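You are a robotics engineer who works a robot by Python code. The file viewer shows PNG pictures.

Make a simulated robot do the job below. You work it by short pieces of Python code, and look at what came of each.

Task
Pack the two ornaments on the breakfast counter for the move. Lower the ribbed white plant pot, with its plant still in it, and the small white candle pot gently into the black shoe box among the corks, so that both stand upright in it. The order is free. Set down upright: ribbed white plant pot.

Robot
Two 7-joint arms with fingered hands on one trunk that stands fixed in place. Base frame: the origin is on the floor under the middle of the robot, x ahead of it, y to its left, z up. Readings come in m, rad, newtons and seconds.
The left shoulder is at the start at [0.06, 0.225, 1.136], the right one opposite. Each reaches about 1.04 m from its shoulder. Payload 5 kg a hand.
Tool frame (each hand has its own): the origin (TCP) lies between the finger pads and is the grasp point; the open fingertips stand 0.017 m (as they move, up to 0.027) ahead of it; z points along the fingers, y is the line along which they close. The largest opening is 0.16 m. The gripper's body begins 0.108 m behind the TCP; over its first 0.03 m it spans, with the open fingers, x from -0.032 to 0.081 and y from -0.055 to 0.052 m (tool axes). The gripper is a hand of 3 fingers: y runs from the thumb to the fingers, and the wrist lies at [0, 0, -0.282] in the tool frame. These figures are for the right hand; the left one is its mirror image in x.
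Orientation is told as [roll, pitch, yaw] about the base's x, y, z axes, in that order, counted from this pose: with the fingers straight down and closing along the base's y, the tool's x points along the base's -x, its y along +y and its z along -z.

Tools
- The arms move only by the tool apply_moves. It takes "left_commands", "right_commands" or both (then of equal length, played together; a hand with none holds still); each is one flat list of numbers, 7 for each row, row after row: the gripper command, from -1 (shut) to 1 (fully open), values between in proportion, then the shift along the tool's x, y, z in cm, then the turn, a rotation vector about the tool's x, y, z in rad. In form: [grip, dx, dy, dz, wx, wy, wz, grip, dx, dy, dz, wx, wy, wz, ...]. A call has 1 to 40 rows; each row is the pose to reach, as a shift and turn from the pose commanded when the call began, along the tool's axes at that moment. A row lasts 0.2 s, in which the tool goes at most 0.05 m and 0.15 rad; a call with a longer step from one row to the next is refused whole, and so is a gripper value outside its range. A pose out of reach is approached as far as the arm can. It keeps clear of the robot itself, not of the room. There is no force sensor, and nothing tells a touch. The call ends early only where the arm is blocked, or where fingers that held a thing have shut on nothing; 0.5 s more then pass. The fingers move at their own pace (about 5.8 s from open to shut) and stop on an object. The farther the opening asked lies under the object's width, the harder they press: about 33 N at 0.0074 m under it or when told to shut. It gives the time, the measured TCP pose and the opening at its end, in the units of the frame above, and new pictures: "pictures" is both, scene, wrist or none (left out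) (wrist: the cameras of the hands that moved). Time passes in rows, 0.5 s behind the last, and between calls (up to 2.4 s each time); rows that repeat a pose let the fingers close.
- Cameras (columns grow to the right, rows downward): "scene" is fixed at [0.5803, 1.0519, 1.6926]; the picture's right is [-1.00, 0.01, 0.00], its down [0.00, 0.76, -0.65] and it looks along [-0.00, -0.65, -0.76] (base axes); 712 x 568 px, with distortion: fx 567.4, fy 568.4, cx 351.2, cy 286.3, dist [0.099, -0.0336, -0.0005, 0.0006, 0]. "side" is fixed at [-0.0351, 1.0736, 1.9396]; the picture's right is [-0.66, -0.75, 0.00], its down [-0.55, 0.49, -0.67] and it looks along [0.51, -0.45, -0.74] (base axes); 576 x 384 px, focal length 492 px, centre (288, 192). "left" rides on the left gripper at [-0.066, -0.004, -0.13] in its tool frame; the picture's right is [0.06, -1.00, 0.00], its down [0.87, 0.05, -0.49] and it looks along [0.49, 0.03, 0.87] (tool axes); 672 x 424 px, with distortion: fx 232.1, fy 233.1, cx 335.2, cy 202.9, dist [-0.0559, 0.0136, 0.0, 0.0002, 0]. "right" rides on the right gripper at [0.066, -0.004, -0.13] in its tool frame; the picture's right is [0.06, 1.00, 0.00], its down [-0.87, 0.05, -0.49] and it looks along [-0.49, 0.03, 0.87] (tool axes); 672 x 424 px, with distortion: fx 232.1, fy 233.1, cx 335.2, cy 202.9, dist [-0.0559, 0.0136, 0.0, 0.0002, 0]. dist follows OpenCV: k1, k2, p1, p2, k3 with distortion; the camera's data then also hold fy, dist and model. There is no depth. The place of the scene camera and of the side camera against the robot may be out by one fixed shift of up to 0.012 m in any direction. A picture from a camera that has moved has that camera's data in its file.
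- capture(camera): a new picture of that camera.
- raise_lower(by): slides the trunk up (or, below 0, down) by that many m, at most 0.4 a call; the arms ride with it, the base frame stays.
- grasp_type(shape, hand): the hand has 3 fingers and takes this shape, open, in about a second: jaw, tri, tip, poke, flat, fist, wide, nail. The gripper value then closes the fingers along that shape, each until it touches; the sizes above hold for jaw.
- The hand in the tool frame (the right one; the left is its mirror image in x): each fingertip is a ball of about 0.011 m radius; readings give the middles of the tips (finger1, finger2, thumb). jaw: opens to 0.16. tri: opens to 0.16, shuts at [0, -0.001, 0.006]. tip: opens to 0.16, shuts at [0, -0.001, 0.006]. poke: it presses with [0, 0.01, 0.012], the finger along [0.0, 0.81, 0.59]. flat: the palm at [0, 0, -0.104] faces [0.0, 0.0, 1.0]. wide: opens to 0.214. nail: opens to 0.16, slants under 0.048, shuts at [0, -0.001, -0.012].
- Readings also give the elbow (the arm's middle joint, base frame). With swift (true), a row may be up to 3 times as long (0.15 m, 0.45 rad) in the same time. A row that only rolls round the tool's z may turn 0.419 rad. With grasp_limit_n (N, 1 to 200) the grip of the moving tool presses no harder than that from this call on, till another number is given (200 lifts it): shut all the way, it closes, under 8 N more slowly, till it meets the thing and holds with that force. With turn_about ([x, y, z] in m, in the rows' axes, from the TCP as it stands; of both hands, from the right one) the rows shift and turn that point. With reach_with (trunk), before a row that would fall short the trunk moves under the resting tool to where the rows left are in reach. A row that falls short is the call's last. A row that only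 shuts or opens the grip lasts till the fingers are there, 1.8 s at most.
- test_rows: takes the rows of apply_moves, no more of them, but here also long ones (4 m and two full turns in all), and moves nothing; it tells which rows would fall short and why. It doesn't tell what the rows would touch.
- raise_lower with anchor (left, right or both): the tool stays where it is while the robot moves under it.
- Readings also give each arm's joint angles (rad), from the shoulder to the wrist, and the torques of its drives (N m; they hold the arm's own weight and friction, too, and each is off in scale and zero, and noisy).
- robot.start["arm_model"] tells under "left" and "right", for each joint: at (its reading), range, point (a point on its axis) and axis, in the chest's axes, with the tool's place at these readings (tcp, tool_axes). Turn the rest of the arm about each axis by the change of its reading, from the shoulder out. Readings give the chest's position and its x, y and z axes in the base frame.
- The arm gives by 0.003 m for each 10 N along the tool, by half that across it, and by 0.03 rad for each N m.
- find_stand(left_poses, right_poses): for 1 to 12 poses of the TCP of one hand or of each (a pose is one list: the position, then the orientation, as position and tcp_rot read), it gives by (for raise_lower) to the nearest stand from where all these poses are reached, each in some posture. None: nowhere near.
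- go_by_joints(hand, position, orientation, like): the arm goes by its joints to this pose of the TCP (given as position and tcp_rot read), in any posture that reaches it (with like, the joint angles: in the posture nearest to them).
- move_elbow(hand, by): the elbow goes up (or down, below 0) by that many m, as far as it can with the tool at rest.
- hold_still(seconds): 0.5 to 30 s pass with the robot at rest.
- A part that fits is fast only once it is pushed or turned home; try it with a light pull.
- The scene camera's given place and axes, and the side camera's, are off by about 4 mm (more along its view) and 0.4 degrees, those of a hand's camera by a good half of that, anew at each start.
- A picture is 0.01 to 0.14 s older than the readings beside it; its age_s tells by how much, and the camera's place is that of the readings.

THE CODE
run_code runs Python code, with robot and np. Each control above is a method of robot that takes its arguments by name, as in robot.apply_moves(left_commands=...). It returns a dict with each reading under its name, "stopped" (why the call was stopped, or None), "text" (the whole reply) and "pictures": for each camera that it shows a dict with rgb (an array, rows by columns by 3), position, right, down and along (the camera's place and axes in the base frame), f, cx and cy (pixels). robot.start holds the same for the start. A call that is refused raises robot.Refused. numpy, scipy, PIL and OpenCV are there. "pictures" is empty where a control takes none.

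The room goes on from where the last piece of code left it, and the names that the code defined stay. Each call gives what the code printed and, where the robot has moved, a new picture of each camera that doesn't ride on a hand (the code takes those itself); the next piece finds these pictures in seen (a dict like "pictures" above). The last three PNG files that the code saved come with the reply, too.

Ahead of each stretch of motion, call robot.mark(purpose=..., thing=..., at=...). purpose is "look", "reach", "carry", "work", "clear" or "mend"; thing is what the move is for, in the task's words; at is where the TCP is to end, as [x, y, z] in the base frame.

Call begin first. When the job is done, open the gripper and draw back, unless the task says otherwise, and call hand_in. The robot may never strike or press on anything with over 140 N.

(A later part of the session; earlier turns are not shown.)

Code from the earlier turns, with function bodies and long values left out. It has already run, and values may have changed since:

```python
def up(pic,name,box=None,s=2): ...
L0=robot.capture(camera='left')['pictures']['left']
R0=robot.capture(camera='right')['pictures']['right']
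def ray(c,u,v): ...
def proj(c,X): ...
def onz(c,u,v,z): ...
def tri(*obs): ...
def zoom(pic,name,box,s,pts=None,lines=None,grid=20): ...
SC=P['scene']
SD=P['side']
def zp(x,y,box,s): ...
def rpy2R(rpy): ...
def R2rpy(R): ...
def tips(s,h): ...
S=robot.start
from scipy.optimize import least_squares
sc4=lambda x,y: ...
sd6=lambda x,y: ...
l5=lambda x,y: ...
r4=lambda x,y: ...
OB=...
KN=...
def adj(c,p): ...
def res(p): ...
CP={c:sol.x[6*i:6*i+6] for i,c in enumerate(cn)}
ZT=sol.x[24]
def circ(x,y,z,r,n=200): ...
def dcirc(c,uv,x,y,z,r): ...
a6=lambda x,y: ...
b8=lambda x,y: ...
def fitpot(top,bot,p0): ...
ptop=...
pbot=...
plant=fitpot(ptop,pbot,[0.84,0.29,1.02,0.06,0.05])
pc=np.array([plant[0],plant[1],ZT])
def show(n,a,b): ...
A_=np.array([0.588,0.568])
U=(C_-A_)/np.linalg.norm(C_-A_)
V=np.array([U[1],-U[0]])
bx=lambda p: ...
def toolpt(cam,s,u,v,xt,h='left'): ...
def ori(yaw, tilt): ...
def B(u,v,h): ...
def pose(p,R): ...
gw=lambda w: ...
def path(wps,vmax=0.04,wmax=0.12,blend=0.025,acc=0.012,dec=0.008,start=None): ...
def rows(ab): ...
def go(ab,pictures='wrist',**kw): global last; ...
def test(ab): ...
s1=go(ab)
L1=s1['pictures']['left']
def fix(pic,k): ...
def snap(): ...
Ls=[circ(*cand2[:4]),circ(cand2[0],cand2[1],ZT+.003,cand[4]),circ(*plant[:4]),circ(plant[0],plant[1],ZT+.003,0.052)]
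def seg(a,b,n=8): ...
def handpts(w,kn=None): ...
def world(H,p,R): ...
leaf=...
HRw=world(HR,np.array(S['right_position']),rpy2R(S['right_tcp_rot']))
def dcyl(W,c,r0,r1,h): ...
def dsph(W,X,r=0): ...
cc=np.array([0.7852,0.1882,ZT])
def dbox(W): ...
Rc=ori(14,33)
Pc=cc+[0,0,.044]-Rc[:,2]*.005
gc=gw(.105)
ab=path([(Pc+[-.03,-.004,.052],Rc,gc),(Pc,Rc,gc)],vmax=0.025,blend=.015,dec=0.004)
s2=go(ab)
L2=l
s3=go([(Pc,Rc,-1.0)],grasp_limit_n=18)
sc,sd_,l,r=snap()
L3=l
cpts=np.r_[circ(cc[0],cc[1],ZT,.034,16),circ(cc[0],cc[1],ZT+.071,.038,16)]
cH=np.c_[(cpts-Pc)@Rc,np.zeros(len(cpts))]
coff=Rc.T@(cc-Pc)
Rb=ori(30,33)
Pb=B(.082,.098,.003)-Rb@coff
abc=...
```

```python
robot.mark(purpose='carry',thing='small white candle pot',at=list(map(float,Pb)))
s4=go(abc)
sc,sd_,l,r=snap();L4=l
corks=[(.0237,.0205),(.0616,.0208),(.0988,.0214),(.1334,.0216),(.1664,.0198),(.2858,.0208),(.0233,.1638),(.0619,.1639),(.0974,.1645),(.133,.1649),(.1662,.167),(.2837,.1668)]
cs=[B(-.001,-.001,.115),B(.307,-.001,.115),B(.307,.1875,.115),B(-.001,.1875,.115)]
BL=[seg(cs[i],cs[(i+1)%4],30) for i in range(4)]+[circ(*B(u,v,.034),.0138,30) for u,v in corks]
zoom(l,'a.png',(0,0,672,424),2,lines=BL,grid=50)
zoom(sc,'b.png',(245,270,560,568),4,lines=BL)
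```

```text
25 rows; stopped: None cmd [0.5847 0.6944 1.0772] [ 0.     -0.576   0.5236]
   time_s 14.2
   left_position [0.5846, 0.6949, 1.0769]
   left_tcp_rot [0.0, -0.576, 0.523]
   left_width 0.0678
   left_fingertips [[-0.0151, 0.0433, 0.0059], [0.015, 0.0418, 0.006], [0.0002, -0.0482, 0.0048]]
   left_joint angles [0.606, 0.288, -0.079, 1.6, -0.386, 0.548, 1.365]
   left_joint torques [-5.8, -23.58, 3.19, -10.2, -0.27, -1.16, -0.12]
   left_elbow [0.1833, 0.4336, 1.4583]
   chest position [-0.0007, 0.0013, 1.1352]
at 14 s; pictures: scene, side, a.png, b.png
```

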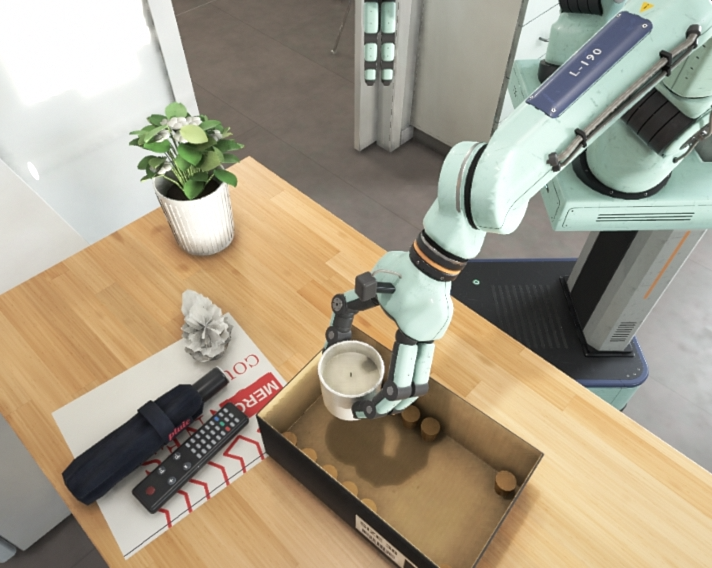

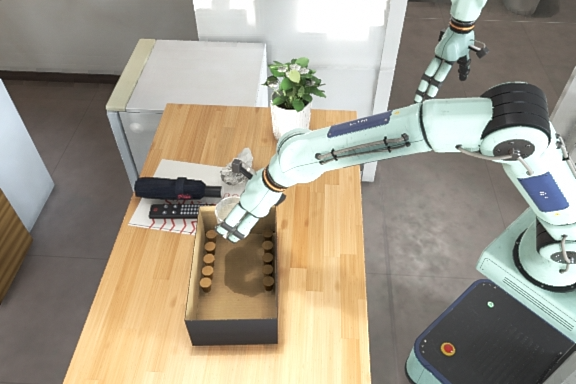

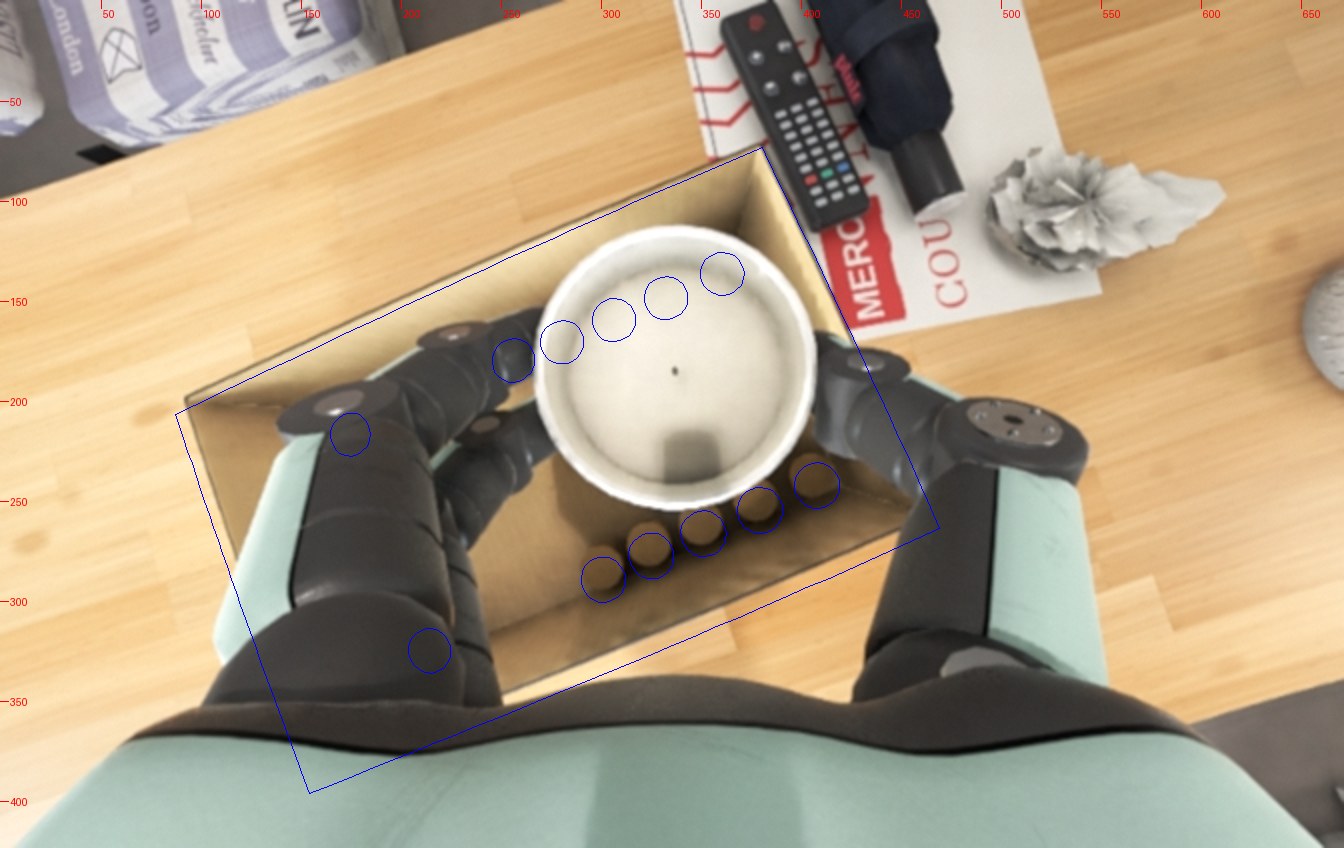

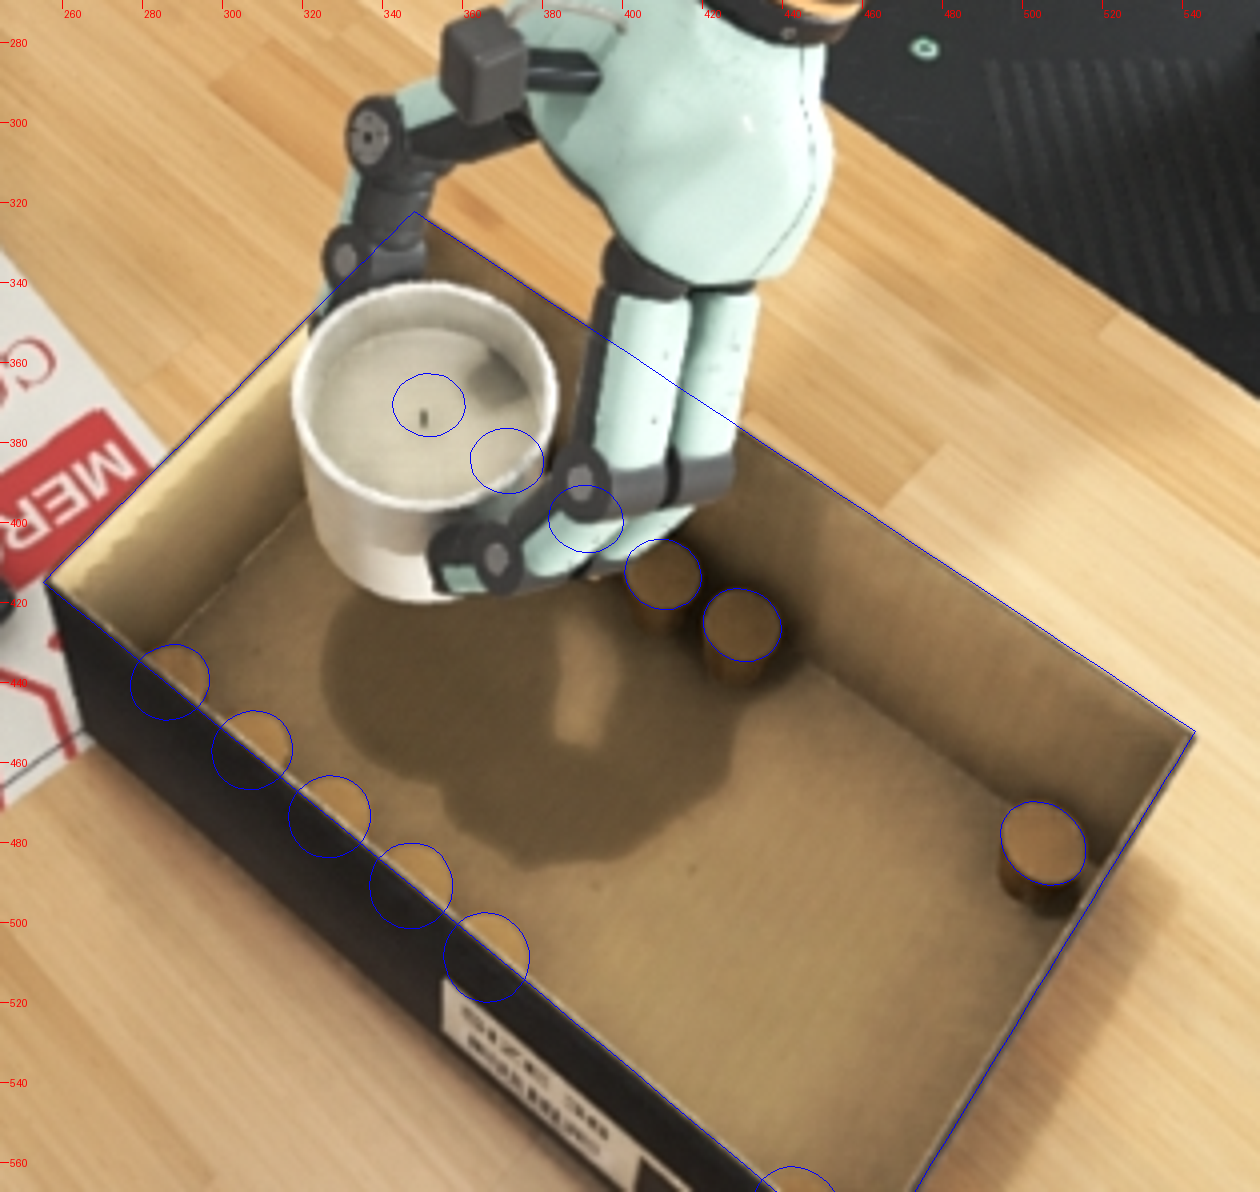

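```python
h2=lambda x,y:(x/2-.5,y/2-.5);sb=lambda x,y:zp(x,y,(245,270),4);l4=lambda x,y:zp(x,y,(180,0),4)
views={'sc':SC,'sd':SD,'r':R0,'l':L0,'l1':L1,'l2':L2,'l4':L4}
st={'l':S,'l1':s1,'l2':s2,'l4':s4}
OB['corner']['l1']=l4(1228,194)
OB['Bt']['l4']=h2(763,143)
OB['Dt']={'sd':sd6(118,781),'l4':h2(184,399)}
OB['Ab']={'r':r4(1302,161),'l1':h2(142,510)}
for n,p in zip(('c1','c2','c3','c4','c5'),[(812,474),(757,500),(701,523),(648,544),(601,568)]):OB[n]['l4']=h2(*p)
OB['red'].update(l4=h2(906,319),l1=h2(76,323))
OB['pap']={'l4':h2(1102,294),'l1':h2(228,167),'sc':h2(457,624)}
OB['wick2']={'sc':a6(762,563),'sd':b8(668,603),'l1':l4(670,204),'l2':h2(673,370)}
OB['wick4']={'sc':sb(424,418),'l4':h2(675,371)}
for n,a,b in[('tm',(1012,420),(367,137)),('td',(865,361),(344,259)),('fm',(337,404),(580,482)),('fd',(455,331),(496,555))]:OB[n]={'l4':h2(*a),'sc':sb(*b)}
T1=tips(s1,'left')
KN2=KN+[('l1',l4(205,688),T1[0]),('l1',l4(251,846),T1[1]),('l1',l4(1043,728),T1[2])]
def lfix(pic,s,p,e=np.zeros(6)):
    R=rpy2R(s['left_tcp_rot']);return adj(pic,np.r_[R@p[:3],R@p[3:]]+e)
def bundle():
    names=list(OB);lv=list(st);n0=25+6*len(lv)
    def cams(p):
        Cc={c:adj(views[c],p[6*i:6*i+6]) for i,c in enumerate(('sc','sd','r'))}
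        for j,c in enumerate(lv):Cc[c]=lfix(views[c],st[c],p[18:24],p[25+6*j:31+6*j])
        return Cc
    def res(p):
        Cc=cams(p);X=p[n0:].reshape(-1,3);r=[];zt=p[24]
        for i,(sp,sr) in enumerate([(.008,.007)]*2+[(.0025,.004)]*2): r+=list(p[6*i:6*i+3]/sp)+list(p[6*i+3:6*i+6]/sr)
        for j in range(len(lv)): r+=list(p[25+6*j:28+6*j]/.0007)+list(p[28+6*j:31+6*j]/.0015)
        for n,x in zip(names,X):
            for c,uv in OB[n].items(): r+=list((proj(Cc[c],x)[0]-uv)/0.6)
            if n in('corner','Cb','Ab'): r.append((x[2]-zt)/0.0005)
            if n in('red','pap'): r.append((x[2]-zt-0.001)/0.001)
        for c,uv,x in KN2: r+=list((proj(Cc[c],x)[0]-uv)/1.5)
        return np.array(r)
    X0=np.array([tri(*[(views[c],*uv) for c,uv in OB[n].items()])[0] for n in names])
    sol=least_squares(res,np.r_[np.zeros(24),0.9,np.zeros(n0-25),X0.ravel()],x_scale=0.01)
    Cc=cams(sol.x);X=dict(zip(names,sol.x[n0:].reshape(-1,3)))
    print(sol.cost,sol.x[:24].reshape(4,6),sol.x[24])
    for n in names: print(n,X[n],bx(X[n]),max(np.abs(proj(Cc[c],X[n])[0]-uv).max() for c,uv in OB[n].items()).round(1))
    return sol.x,Cc,X
px,C2,X2=bundle()
R4=rpy2R(s4['left_tcp_rot'])
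for n in('tm','td','fm','fd','wick4'):print(n,R4.T@(X2[n]-s4['left_position']))
print(bx(onz(C2['l4'],*h2(700,611),X2['At'][2])),bx(onz(C2['l4'],*h2(510,692),X2['At'][2])))
```

```text
18.514319221471855 [[ 0.011   0.0038 -0.0006  0.0147  0.0012 -0.0036]
 [ 0.0059 -0.0007 -0.0034 -0.0012  0.0012  0.0005]
 [ 0.002  -0.0006  0.0027  0.0008 -0.0057 -0.0002]
 [-0.0004 -0.0005 -0.0047  0.0008  0.0019 -0.0019]] 0.8991354648058922
corner [0.8066 0.0298 0.8992] [-0.511  -0.2763 -0.0018] 0.6
wick [0.7035 0.2012 0.9552] [-0.3225 -0.2096  0.0542] 0.2
At [0.5897 0.5674 1.015 ] [-0.0017  0.0006  0.114 ] 0.1
Bt [0.7112 0.7118 1.0152] [-0.0036  0.1893  0.1142] 0.5
Ct [0.3522 0.766  1.0151] [0.3079 0.0029 0.1141] 0.7
Cb [0.3528 0.7659 0.8992] [ 0.3074  0.0031 -0.0019] 0.1
c1 [0.5855 0.6007 0.9339] [0.0228 0.0236 0.0328] 0.3
c2 [0.556  0.6242 0.9331] [0.0605 0.023  0.0321] 0.2
c3 [0.5275 0.6488 0.9341] [0.0981 0.0238 0.0331] 0.1
c4 [0.5008 0.6719 0.9348] [0.1334 0.0247 0.0337] 0.2
c5 [0.474  0.6913 0.9345] [0.1664 0.0226 0.0335] 0.2
s1 [0.4959 0.7664 0.9039] [0.1973 0.0945 0.0028] 0.3
s2 [0.4962 0.7476 0.9036] [0.185  0.0802 0.0025] 0.1
s3 [0.5294 0.7716 0.9036] [0.1747 0.1198 0.0026] 0.2
red [0.7155 0.5799 0.8998] [-0.0908  0.0902 -0.0013] 0.5
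Dt [0.4741 0.9101 1.0158] [0.3055 0.1916 0.1148] 0.1
Ab [0.5905 0.5695 0.8992] [-0.0009  0.0027 -0.0018] 0.4
pap [0.7983 0.4595 0.8998] [-0.2313  0.0501 -0.0012] 0.3
wick2 [0.7868 0.1871 0.9549] [-0.3956 -0.1675  0.0539] 0.4
wick4 [0.5882 0.6937 1.0817] [0.0798 0.0971 0.1807] 0.2
tm [0.6048 0.6241 1.1322] [0.0227 0.054  0.2311] 0.5
td [0.6123 0.6471 1.0995] [0.0316 0.0765 0.1984] 0.4
fm [0.5456 0.7469 1.137 ] [0.1465 0.1111 0.236 ] 0.0
fd [0.5684 0.751  1.103 ] [0.1316 0.1287 0.202 ] 0.4
tm [-0.0152 -0.0714 -0.056 ]
td [-0.0124 -0.0553 -0.0189]
fm [-0.0262  0.0645 -0.0547]
fd [-0.0259  0.0567 -0.0143]
wick4 [-0.0047 -0.0028 -0.0027]
[0.1101 0.0031 0.114 ] [0.2046 0.0022 0.114 ]
at 14 s; pictures: none, as the robot has not moved
```

```python
A_=A_+0.003*V;ZT=0.900
CP.update(sc=px[0:6],sd=px[6:12],r=px[12:18]);LP=px[18:24]
def snap():
    return (fix(robot.capture(camera='scene')['pictures']['scene'],'sc'),fix(robot.capture(camera='side')['pictures']['side'],'sd'),lfix(robot.capture(camera='left')['pictures']['left'],last,LP),fix(robot.capture(camera='right')['pictures']['right'],'r'))
cs=[B(-.001,-.001,.115),B(.307,-.001,.115),B(.307,.1875,.115),B(-.001,.1875,.115)]
BL=[seg(cs[i],cs[(i+1)%4],30) for i in range(4)]+[circ(*B(u,v,.034),.0138,30) for u,v in corks]
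Pb=Pb+np.r_[0.005*V+0.001*U,0]
print(dbox(world(handpts(.086),Pb,Rb)))
robot.mark(purpose='carry',thing='small white candle pot',at=list(map(float,Pb)))
ab=path([(Pb+[0,0,.07],Rb,-1),(Pb+[0,0,.0],Rb,-1)],vmax=0.018,blend=.01,acc=.006,dec=0.0012)
print([round(a[0][2]-Pb[2],4) for a in ab])
s5=go(ab)
sc,sd_,l,r=snap();L5=l
zoom(l,'a.png',(0,0,672,424),2,lines=BL[4:],grid=50)
zoom(sc,'b.png',(245,270,560,568),4)
zoom(sd_,'c.png',(165,170,325,360),6)
```

```text
[0.0091 0.0418 0.0099 0.1249]
[np.float64(0.1215), np.float64(0.1124), np.float64(0.0983), np.float64(0.0841), np.float64(0.071), np.float64(0.059), np.float64(0.0481), np.float64(0.0383), np.float64(0.0296), np.float64(0.022), np.float64(0.0156), np.float64(0.0103), np.float64(0.006), np.float64(0.0029), np.float64(0.0009), np.float64(0.0)]
16 rows; stopped: None cmd [0.5871 0.6989 0.9522] [ 0.     -0.576   0.5236]
   time_s 17.5
   left_position [0.587, 0.6995, 0.952]
   left_tcp_rot [0.0, -0.576, 0.523]
   left_width 0.0678
   left_fingertips [[-0.0151, 0.0433, 0.0059], [0.0152, 0.0424, 0.0058], [0.0002, -0.0482, 0.0048]]
   left_joint angles [0.66, 0.459, -0.099, 1.679, -0.286, 0.244, 1.41]
   left_joint torques [-6.14, -23.72, 2.6, -8.45, -0.22, -0.94, -0.06]
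   left_elbow [0.2234, 0.4698, 1.4109]
   chest position [-0.0009, 0.0011, 1.1352]
at 17 s; pictures: scene, side, a.png, b.png, c.png
```

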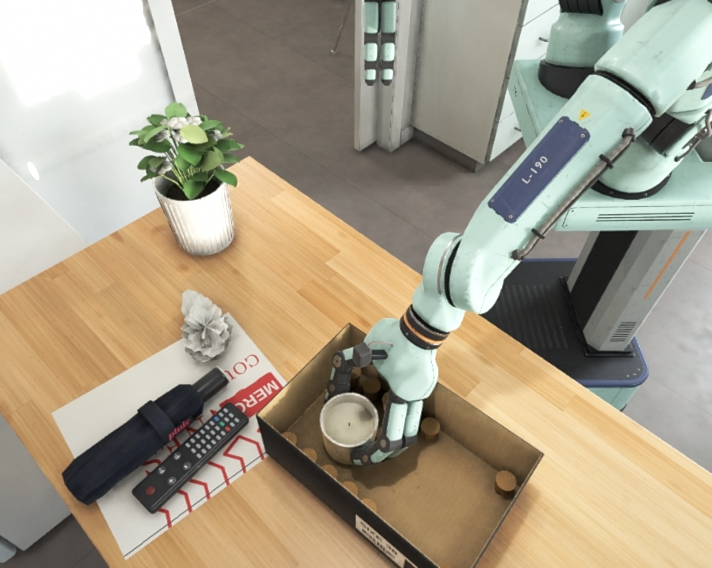

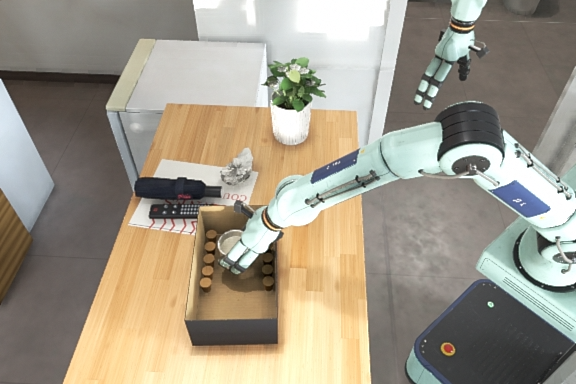

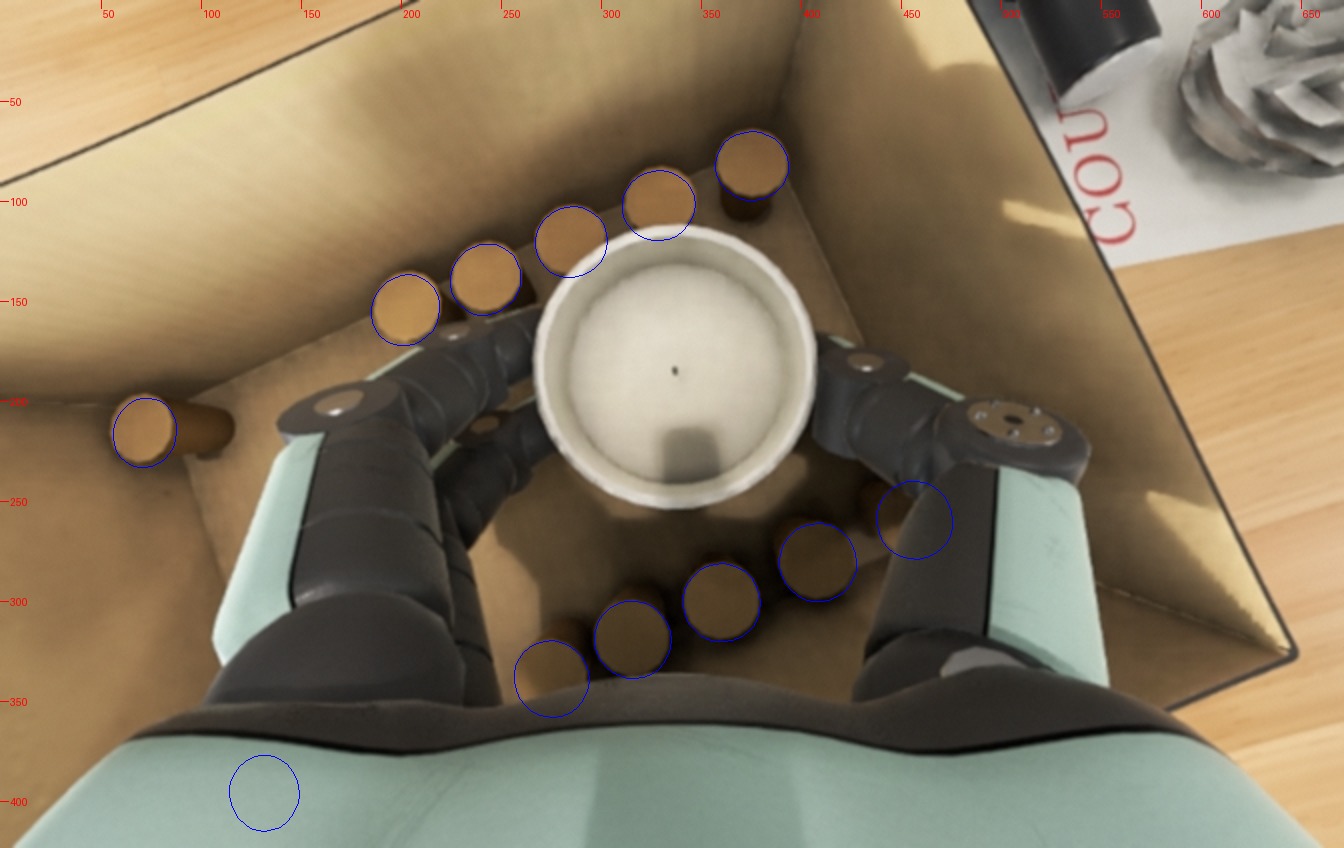

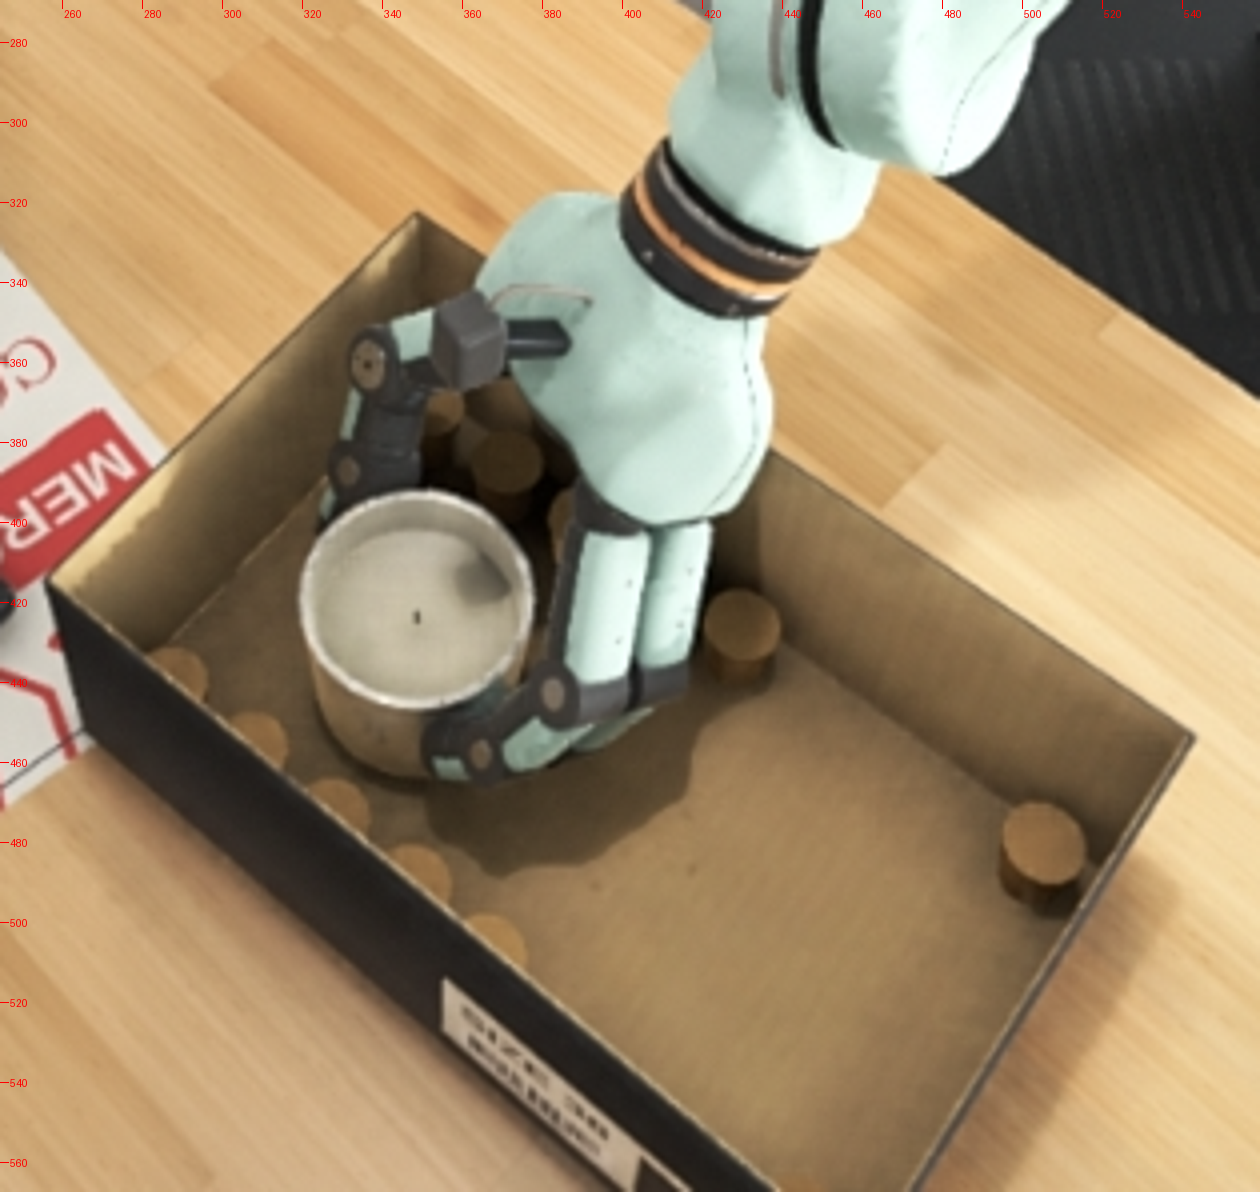

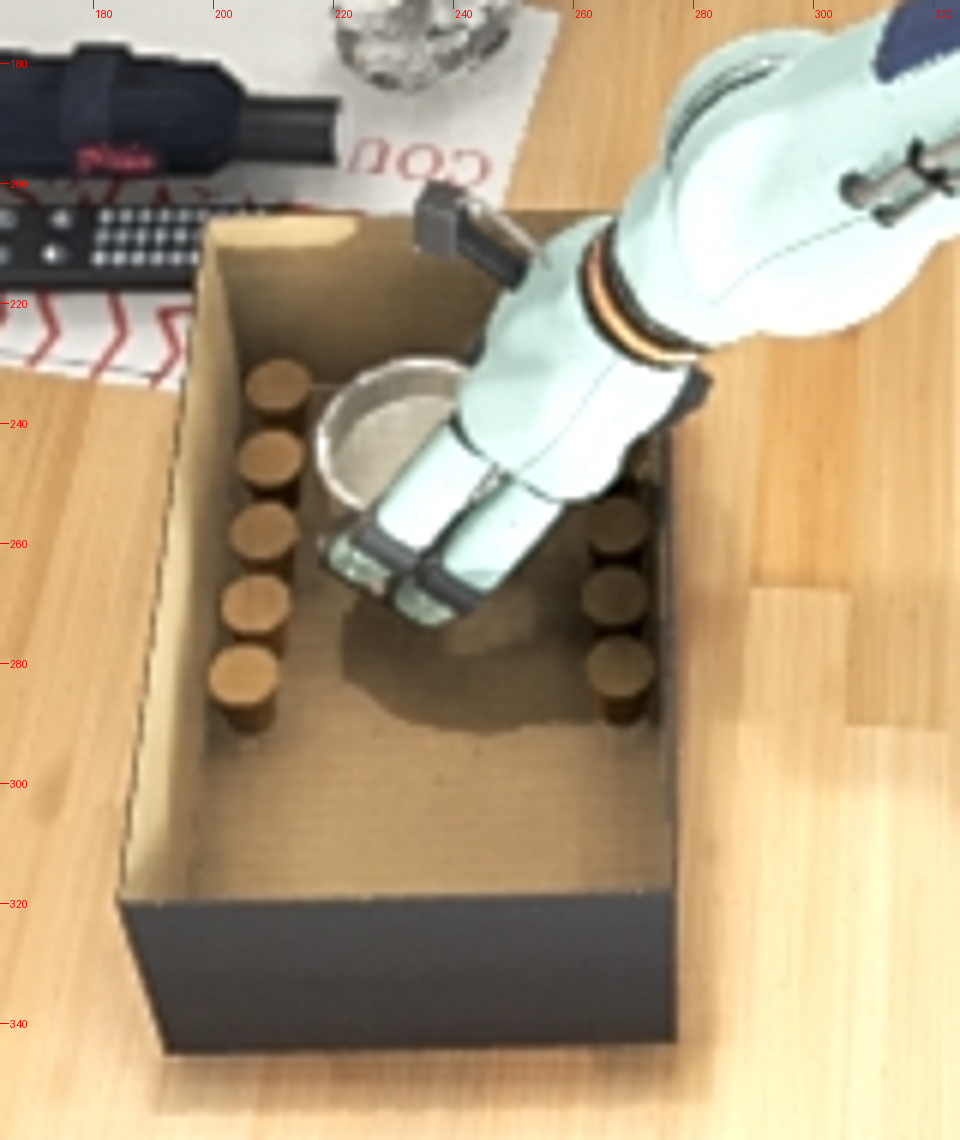

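```python
C=C2
plant=fitpot(ptop,pbot+[('l1',l4(*p)) for p in[(230,200),(280,223),(330,228),(400,216),(450,188)]],plant)
pc=np.array([plant[0],plant[1],ZT])
def show3(n,*o):
    X,e=tri(*o);d=X-pc
    print(n,'r %.3f az %.0f h %.3f'%(np.hypot(d[0],d[1]),np.degrees(np.arctan2(d[1],d[0]))%360,d[2]),d,e);return d
show3('a',(C['sc'],*a6(744,338)),(C['sd'],*b8(648,420)),(C['l2'],*h2(159,301)))
show3('b',(C['sc'],*a6(718,432)),(C['sd'],*b8(535,440)))
show3('b',(C['sc'],*a6(718,432)),(C['sd'],*b8(525,455)))
show3('c',(C['sd'],*b8(640,372)),(C['l2'],*h2(246,69)))
for tilt in(66,68,70):
  for h0 in(.114,.118):
    for yaw in(44,50.5,57):
        R=ori(yaw,tilt);print(tilt,h0,yaw,dbox(world(handpts(.138),B(.205,.094,h0+.002),R)))
Rp=ori(0,68);Pp=pc+[0,0,.117];Rq=ori(50.5,68)
go_=gw(.088)
abr=path([(Pb+[-.008,-.002,.08],Rb,go_),(Pb+[-.02,-.02,.165],Rb,go_),([.64,.40,1.10],ori(8,58),1),(Pp+[-.17,0,.03],Rp,1),(Pp+[-.125,0,.012],Rp,1)],vmax=.045,blend=.022,start=(Pb,Rb,go_))
for p,R,g in abr:
    W=world(handpts((g+1)*.08),p,R)
    print(p,'pot %.3f leaves %.3f right %.3f box %.3f cand %.3f'%(dcyl(W,pc,.053,.062,.14),dsph(W,leaf+pc),dsph(W,HRw,HRw[None,:,3]),dbox(W).min(),dcyl(W,Pb+Rb@coff,.036,.037,.072)))
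test(abr+[(Pp,Rp,1),(Pp+[0,0,.15],Rp,1),(B(.205,.093,.27),Rq,1),(B(.205,.093,.12),Rq,1),(B(.205,.093,.12)-Rq[:,2]*0.14,Rq,1)])
```

```text
[0.8645 0.2739 1.0401 0.0623 0.0552] [ 0.2 -0.3  0.2 -0.2 -0.7 -0.5  0.2  0.8  0.5 -0.2 -0.5 -0.1  0.1 -0.1
  0.1  0.2 -0.5 -0.1  0.4  0.4  0.6  0.6 -0.3  0.5  0.8  0.8  0.8  0.4
  0.1  0.5 -0.6 -0.5 -0.3 -0.7 -0.2  0.2]
a r 0.107 az 210 h 0.167 [-0.0927 -0.0539  0.167 ] [0.0012, 0.0005, 0.0016]
b r 0.092 az 178 h 0.182 [-0.0916  0.0037  0.1824] [0.003, 0.003]
b r 0.094 az 174 h 0.183 [-0.0933  0.0092  0.1832] [0.0001, 0.0001]
c r 0.101 az 219 h 0.174 [-0.0783 -0.0639  0.1739] [0.0016, 0.0016]
66 0.114 44 [0.0112 0.0595 0.1114 0.0048]
66 0.114 50.5 [0.0085 0.0684 0.1115 0.007 ]
66 0.114 57 [0.0058 0.0645 0.1095 0.0076]
66 0.118 44 [0.0147 0.0603 0.1114 0.0048]
66 0.118 50.5 [0.0122 0.0691 0.1115 0.007 ]
66 0.118 57 [0.0096 0.0645 0.1103 0.0076]
68 0.114 44 [0.008  0.06   0.1114 0.0048]
68 0.114 50.5 [0.0054 0.0688 0.1115 0.007 ]
68 0.114 57 [0.0031 0.0644 0.1091 0.0075]
68 0.118 44 [0.0118 0.0608 0.1114 0.0048]
68 0.118 50.5 [0.0093 0.0695 0.1115 0.007 ]
68 0.118 57 [0.0068 0.0645 0.1099 0.0075]
70 0.114 44 [0.0047 0.0604 0.1114 0.0049]
70 0.114 50.5 [0.0024 0.0693 0.1115 0.007 ]
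70 0.114 57 [0.0004 0.0643 0.1088 0.0075]
70 0.118 44 [0.0086 0.0613 0.1114 0.0049]
70 0.118 50.5 [0.0062 0.07   0.1115 0.007 ]
70 0.118 57 [0.0041 0.0644 0.1095 0.0075]
[0.5864 0.6987 0.9593] pot 0.364 leaves 0.337 right 0.468 box 0.010 cand 0.007
[0.5845 0.6983 0.9782] pot 0.363 leaves 0.335 right 0.470 box 0.013 cand 0.006
[0.5814 0.6972 1.0091] pot 0.364 leaves 0.333 right 0.475 box 0.020 cand 0.018
[0.5764 0.6926 1.0507] pot 0.367 leaves 0.333 right 0.480 box 0.034 cand 0.054
[0.571  0.6825 1.0927] pot 0.372 leaves 0.334 right 0.476 box 0.068 cand 0.094
[0.5733 0.6568 1.114 ] pot 0.357 leaves 0.318 right 0.454 box 0.084 cand 0.113
[0.5839 0.6148 1.1133] pot 0.314 leaves 0.276 right 0.410 box 0.085 cand 0.111
[0.5952 0.5714 1.1106] pot 0.271 leaves 0.230 right 0.365 box 0.073 cand 0.112
[0.6066 0.5279 1.1079] pot 0.231 leaves 0.187 right 0.322 box 0.066 cand 0.122
[0.6179 0.4845 1.1052] pot 0.196 leaves 0.150 right 0.280 box 0.062 cand 0.141
[0.6293 0.441  1.1025] pot 0.167 leaves 0.122 right 0.238 box 0.074 cand 0.167
[0.6418 0.3987 1.0968] pot 0.144 leaves 0.109 right 0.200 box 0.099 cand 0.195
[0.6576 0.3593 1.0829] pot 0.126 leaves 0.103 right 0.168 box 0.130 cand 0.227
[0.6739 0.3217 1.0671] pot 0.114 leaves 0.079 right 0.143 box 0.166 cand 0.260
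[0.6888 0.2922 1.0538] pot 0.110 leaves 0.069 right 0.122 box 0.195 cand 0.289
[0.7063 0.2779 1.0433] pot 0.102 leaves 0.062 right 0.112 box 0.214 cand 0.306
[0.7235 0.2746 1.0356] pot 0.086 leaves 0.050 right 0.114 box 0.222 cand 0.313
[0.7351 0.274  1.0308] pot 0.076 leaves 0.044 right 0.115 box 0.226 cand 0.316
[0.7395 0.2739 1.029 ] pot 0.072 leaves 0.043 right 0.114 box 0.227 cand 0.317
every row is in reach
left fingertips at the last pose, as now bent (base frame): [[0.382, 0.709, 1.084], [0.376, 0.699, 1.056], [0.449, 0.646, 1.07]]
at 17 s; pictures: scene, side
```

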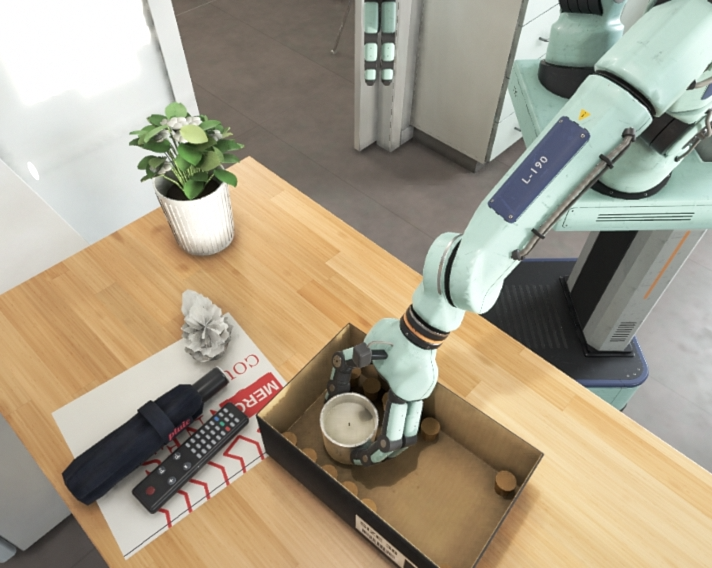

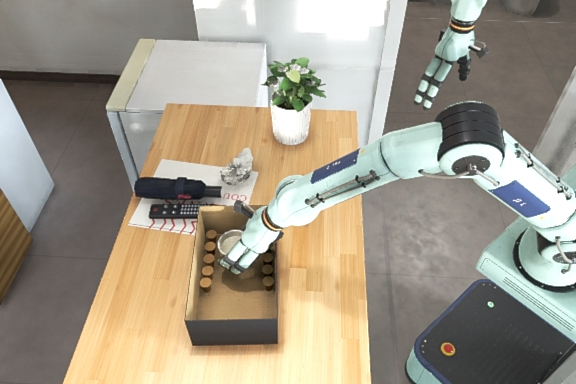

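```python
Pb1=Pb-[0,0,.0008];Pu=Pb+[-.012,-.006,.115]
robot.mark(purpose='clear',thing='small white candle pot',at=list(map(float,Pu)))
ab=[(Pb1,Rb,-1),(Pb1,Rb,go_)]+path([(Pu,Rb,go_)],vmax=.035,acc=.008,dec=.012,start=(Pb1,Rb,go_))
s6=go(ab);L6=lfix(s6['pictures']['left'],s6,LP)
robot.mark(purpose='reach',thing='ribbed white plant pot',at=list(map(float,Pp)))
abr=path([(Pb+[-.017,-.035,.16],Rb,gw(.1)),([.64,.40,1.10],ori(8,58),1),(Pp+[-.17,0,.03],Rp,1),(Pp+[-.125,0,.012],Rp,1)],vmax=.045,blend=.02)
m=min(dbox(world(handpts((g+1)*.08),p,R)).min() for p,R,g in abr);print(m);assert m>.03 and s6['left_width']>.08
s7=go(abr)
sc,sd_,l,r=snap();L7=l
Ls=[circ(*plant[:4]),circ(plant[0],plant[1],ZT+.003,0.054)]
zoom(L6,'a.png',(0,0,672,424),2,lines=BL,grid=50)
zoom(l,'b.png',(0,0,672,424),2,lines=Ls,grid=50,pts=leaf+pc)
zoom(sc,'c.png',(110,60,430,280),4,lines=Ls,pts=tips(s7,'left'))
```

```text
9 rows; stopped: None cmd [0.5751 0.6929 1.0672] [ 0.     -0.576   0.5236]
   time_s 20.7
   left_position [0.5748, 0.6939, 1.0679]
   left_tcp_rot [0.0, -0.576, 0.523]
   left_width 0.0892
   left_fingertips [[-0.0151, 0.0554, 0.007], [0.0145, 0.0551, 0.0074], [-0.0009, -0.0561, 0.0057]]
   left_joint angles [0.627, 0.278, -0.07, 1.637, -0.374, 0.513, 1.361]
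   left_joint torques [-4.59, -21.39, 3.31, -9.46, -0.14, -0.95, -0.17]
   left_elbow [0.1791, 0.4377, 1.4551]
   chest position [-0.0008, 0.0012, 1.1351]
0.05016517282809195
17 rows; stopped: None cmd [0.7395 0.2739 1.029 ] [ 0.     -1.1868  0.    ]
   time_s 33.3
   left_position [0.6771, 0.3132, 1.0645]
   left_tcp_rot [-0.009, -1.121, 0.051]
   left_width 0.1595
   left_fingertips [[-0.015, 0.091, 0.0068], [0.0152, 0.09, 0.0061], [0.0007, -0.0916, 0.0052]]
   left_joint angles [1.171, 0.784, 1.311, 2.32, -2.866, 1.086, 3.009]
   left_joint torques [-5.66, -17.7, 9.53, -3.78, -1.48, -0.37, -0.18]
   left_elbow [0.2089, 0.5547, 1.3079]
   chest position [-0.0008, 0.0009, 1.1355]
at 33 s; pictures: scene, side, a.png, b.png, c.png
```

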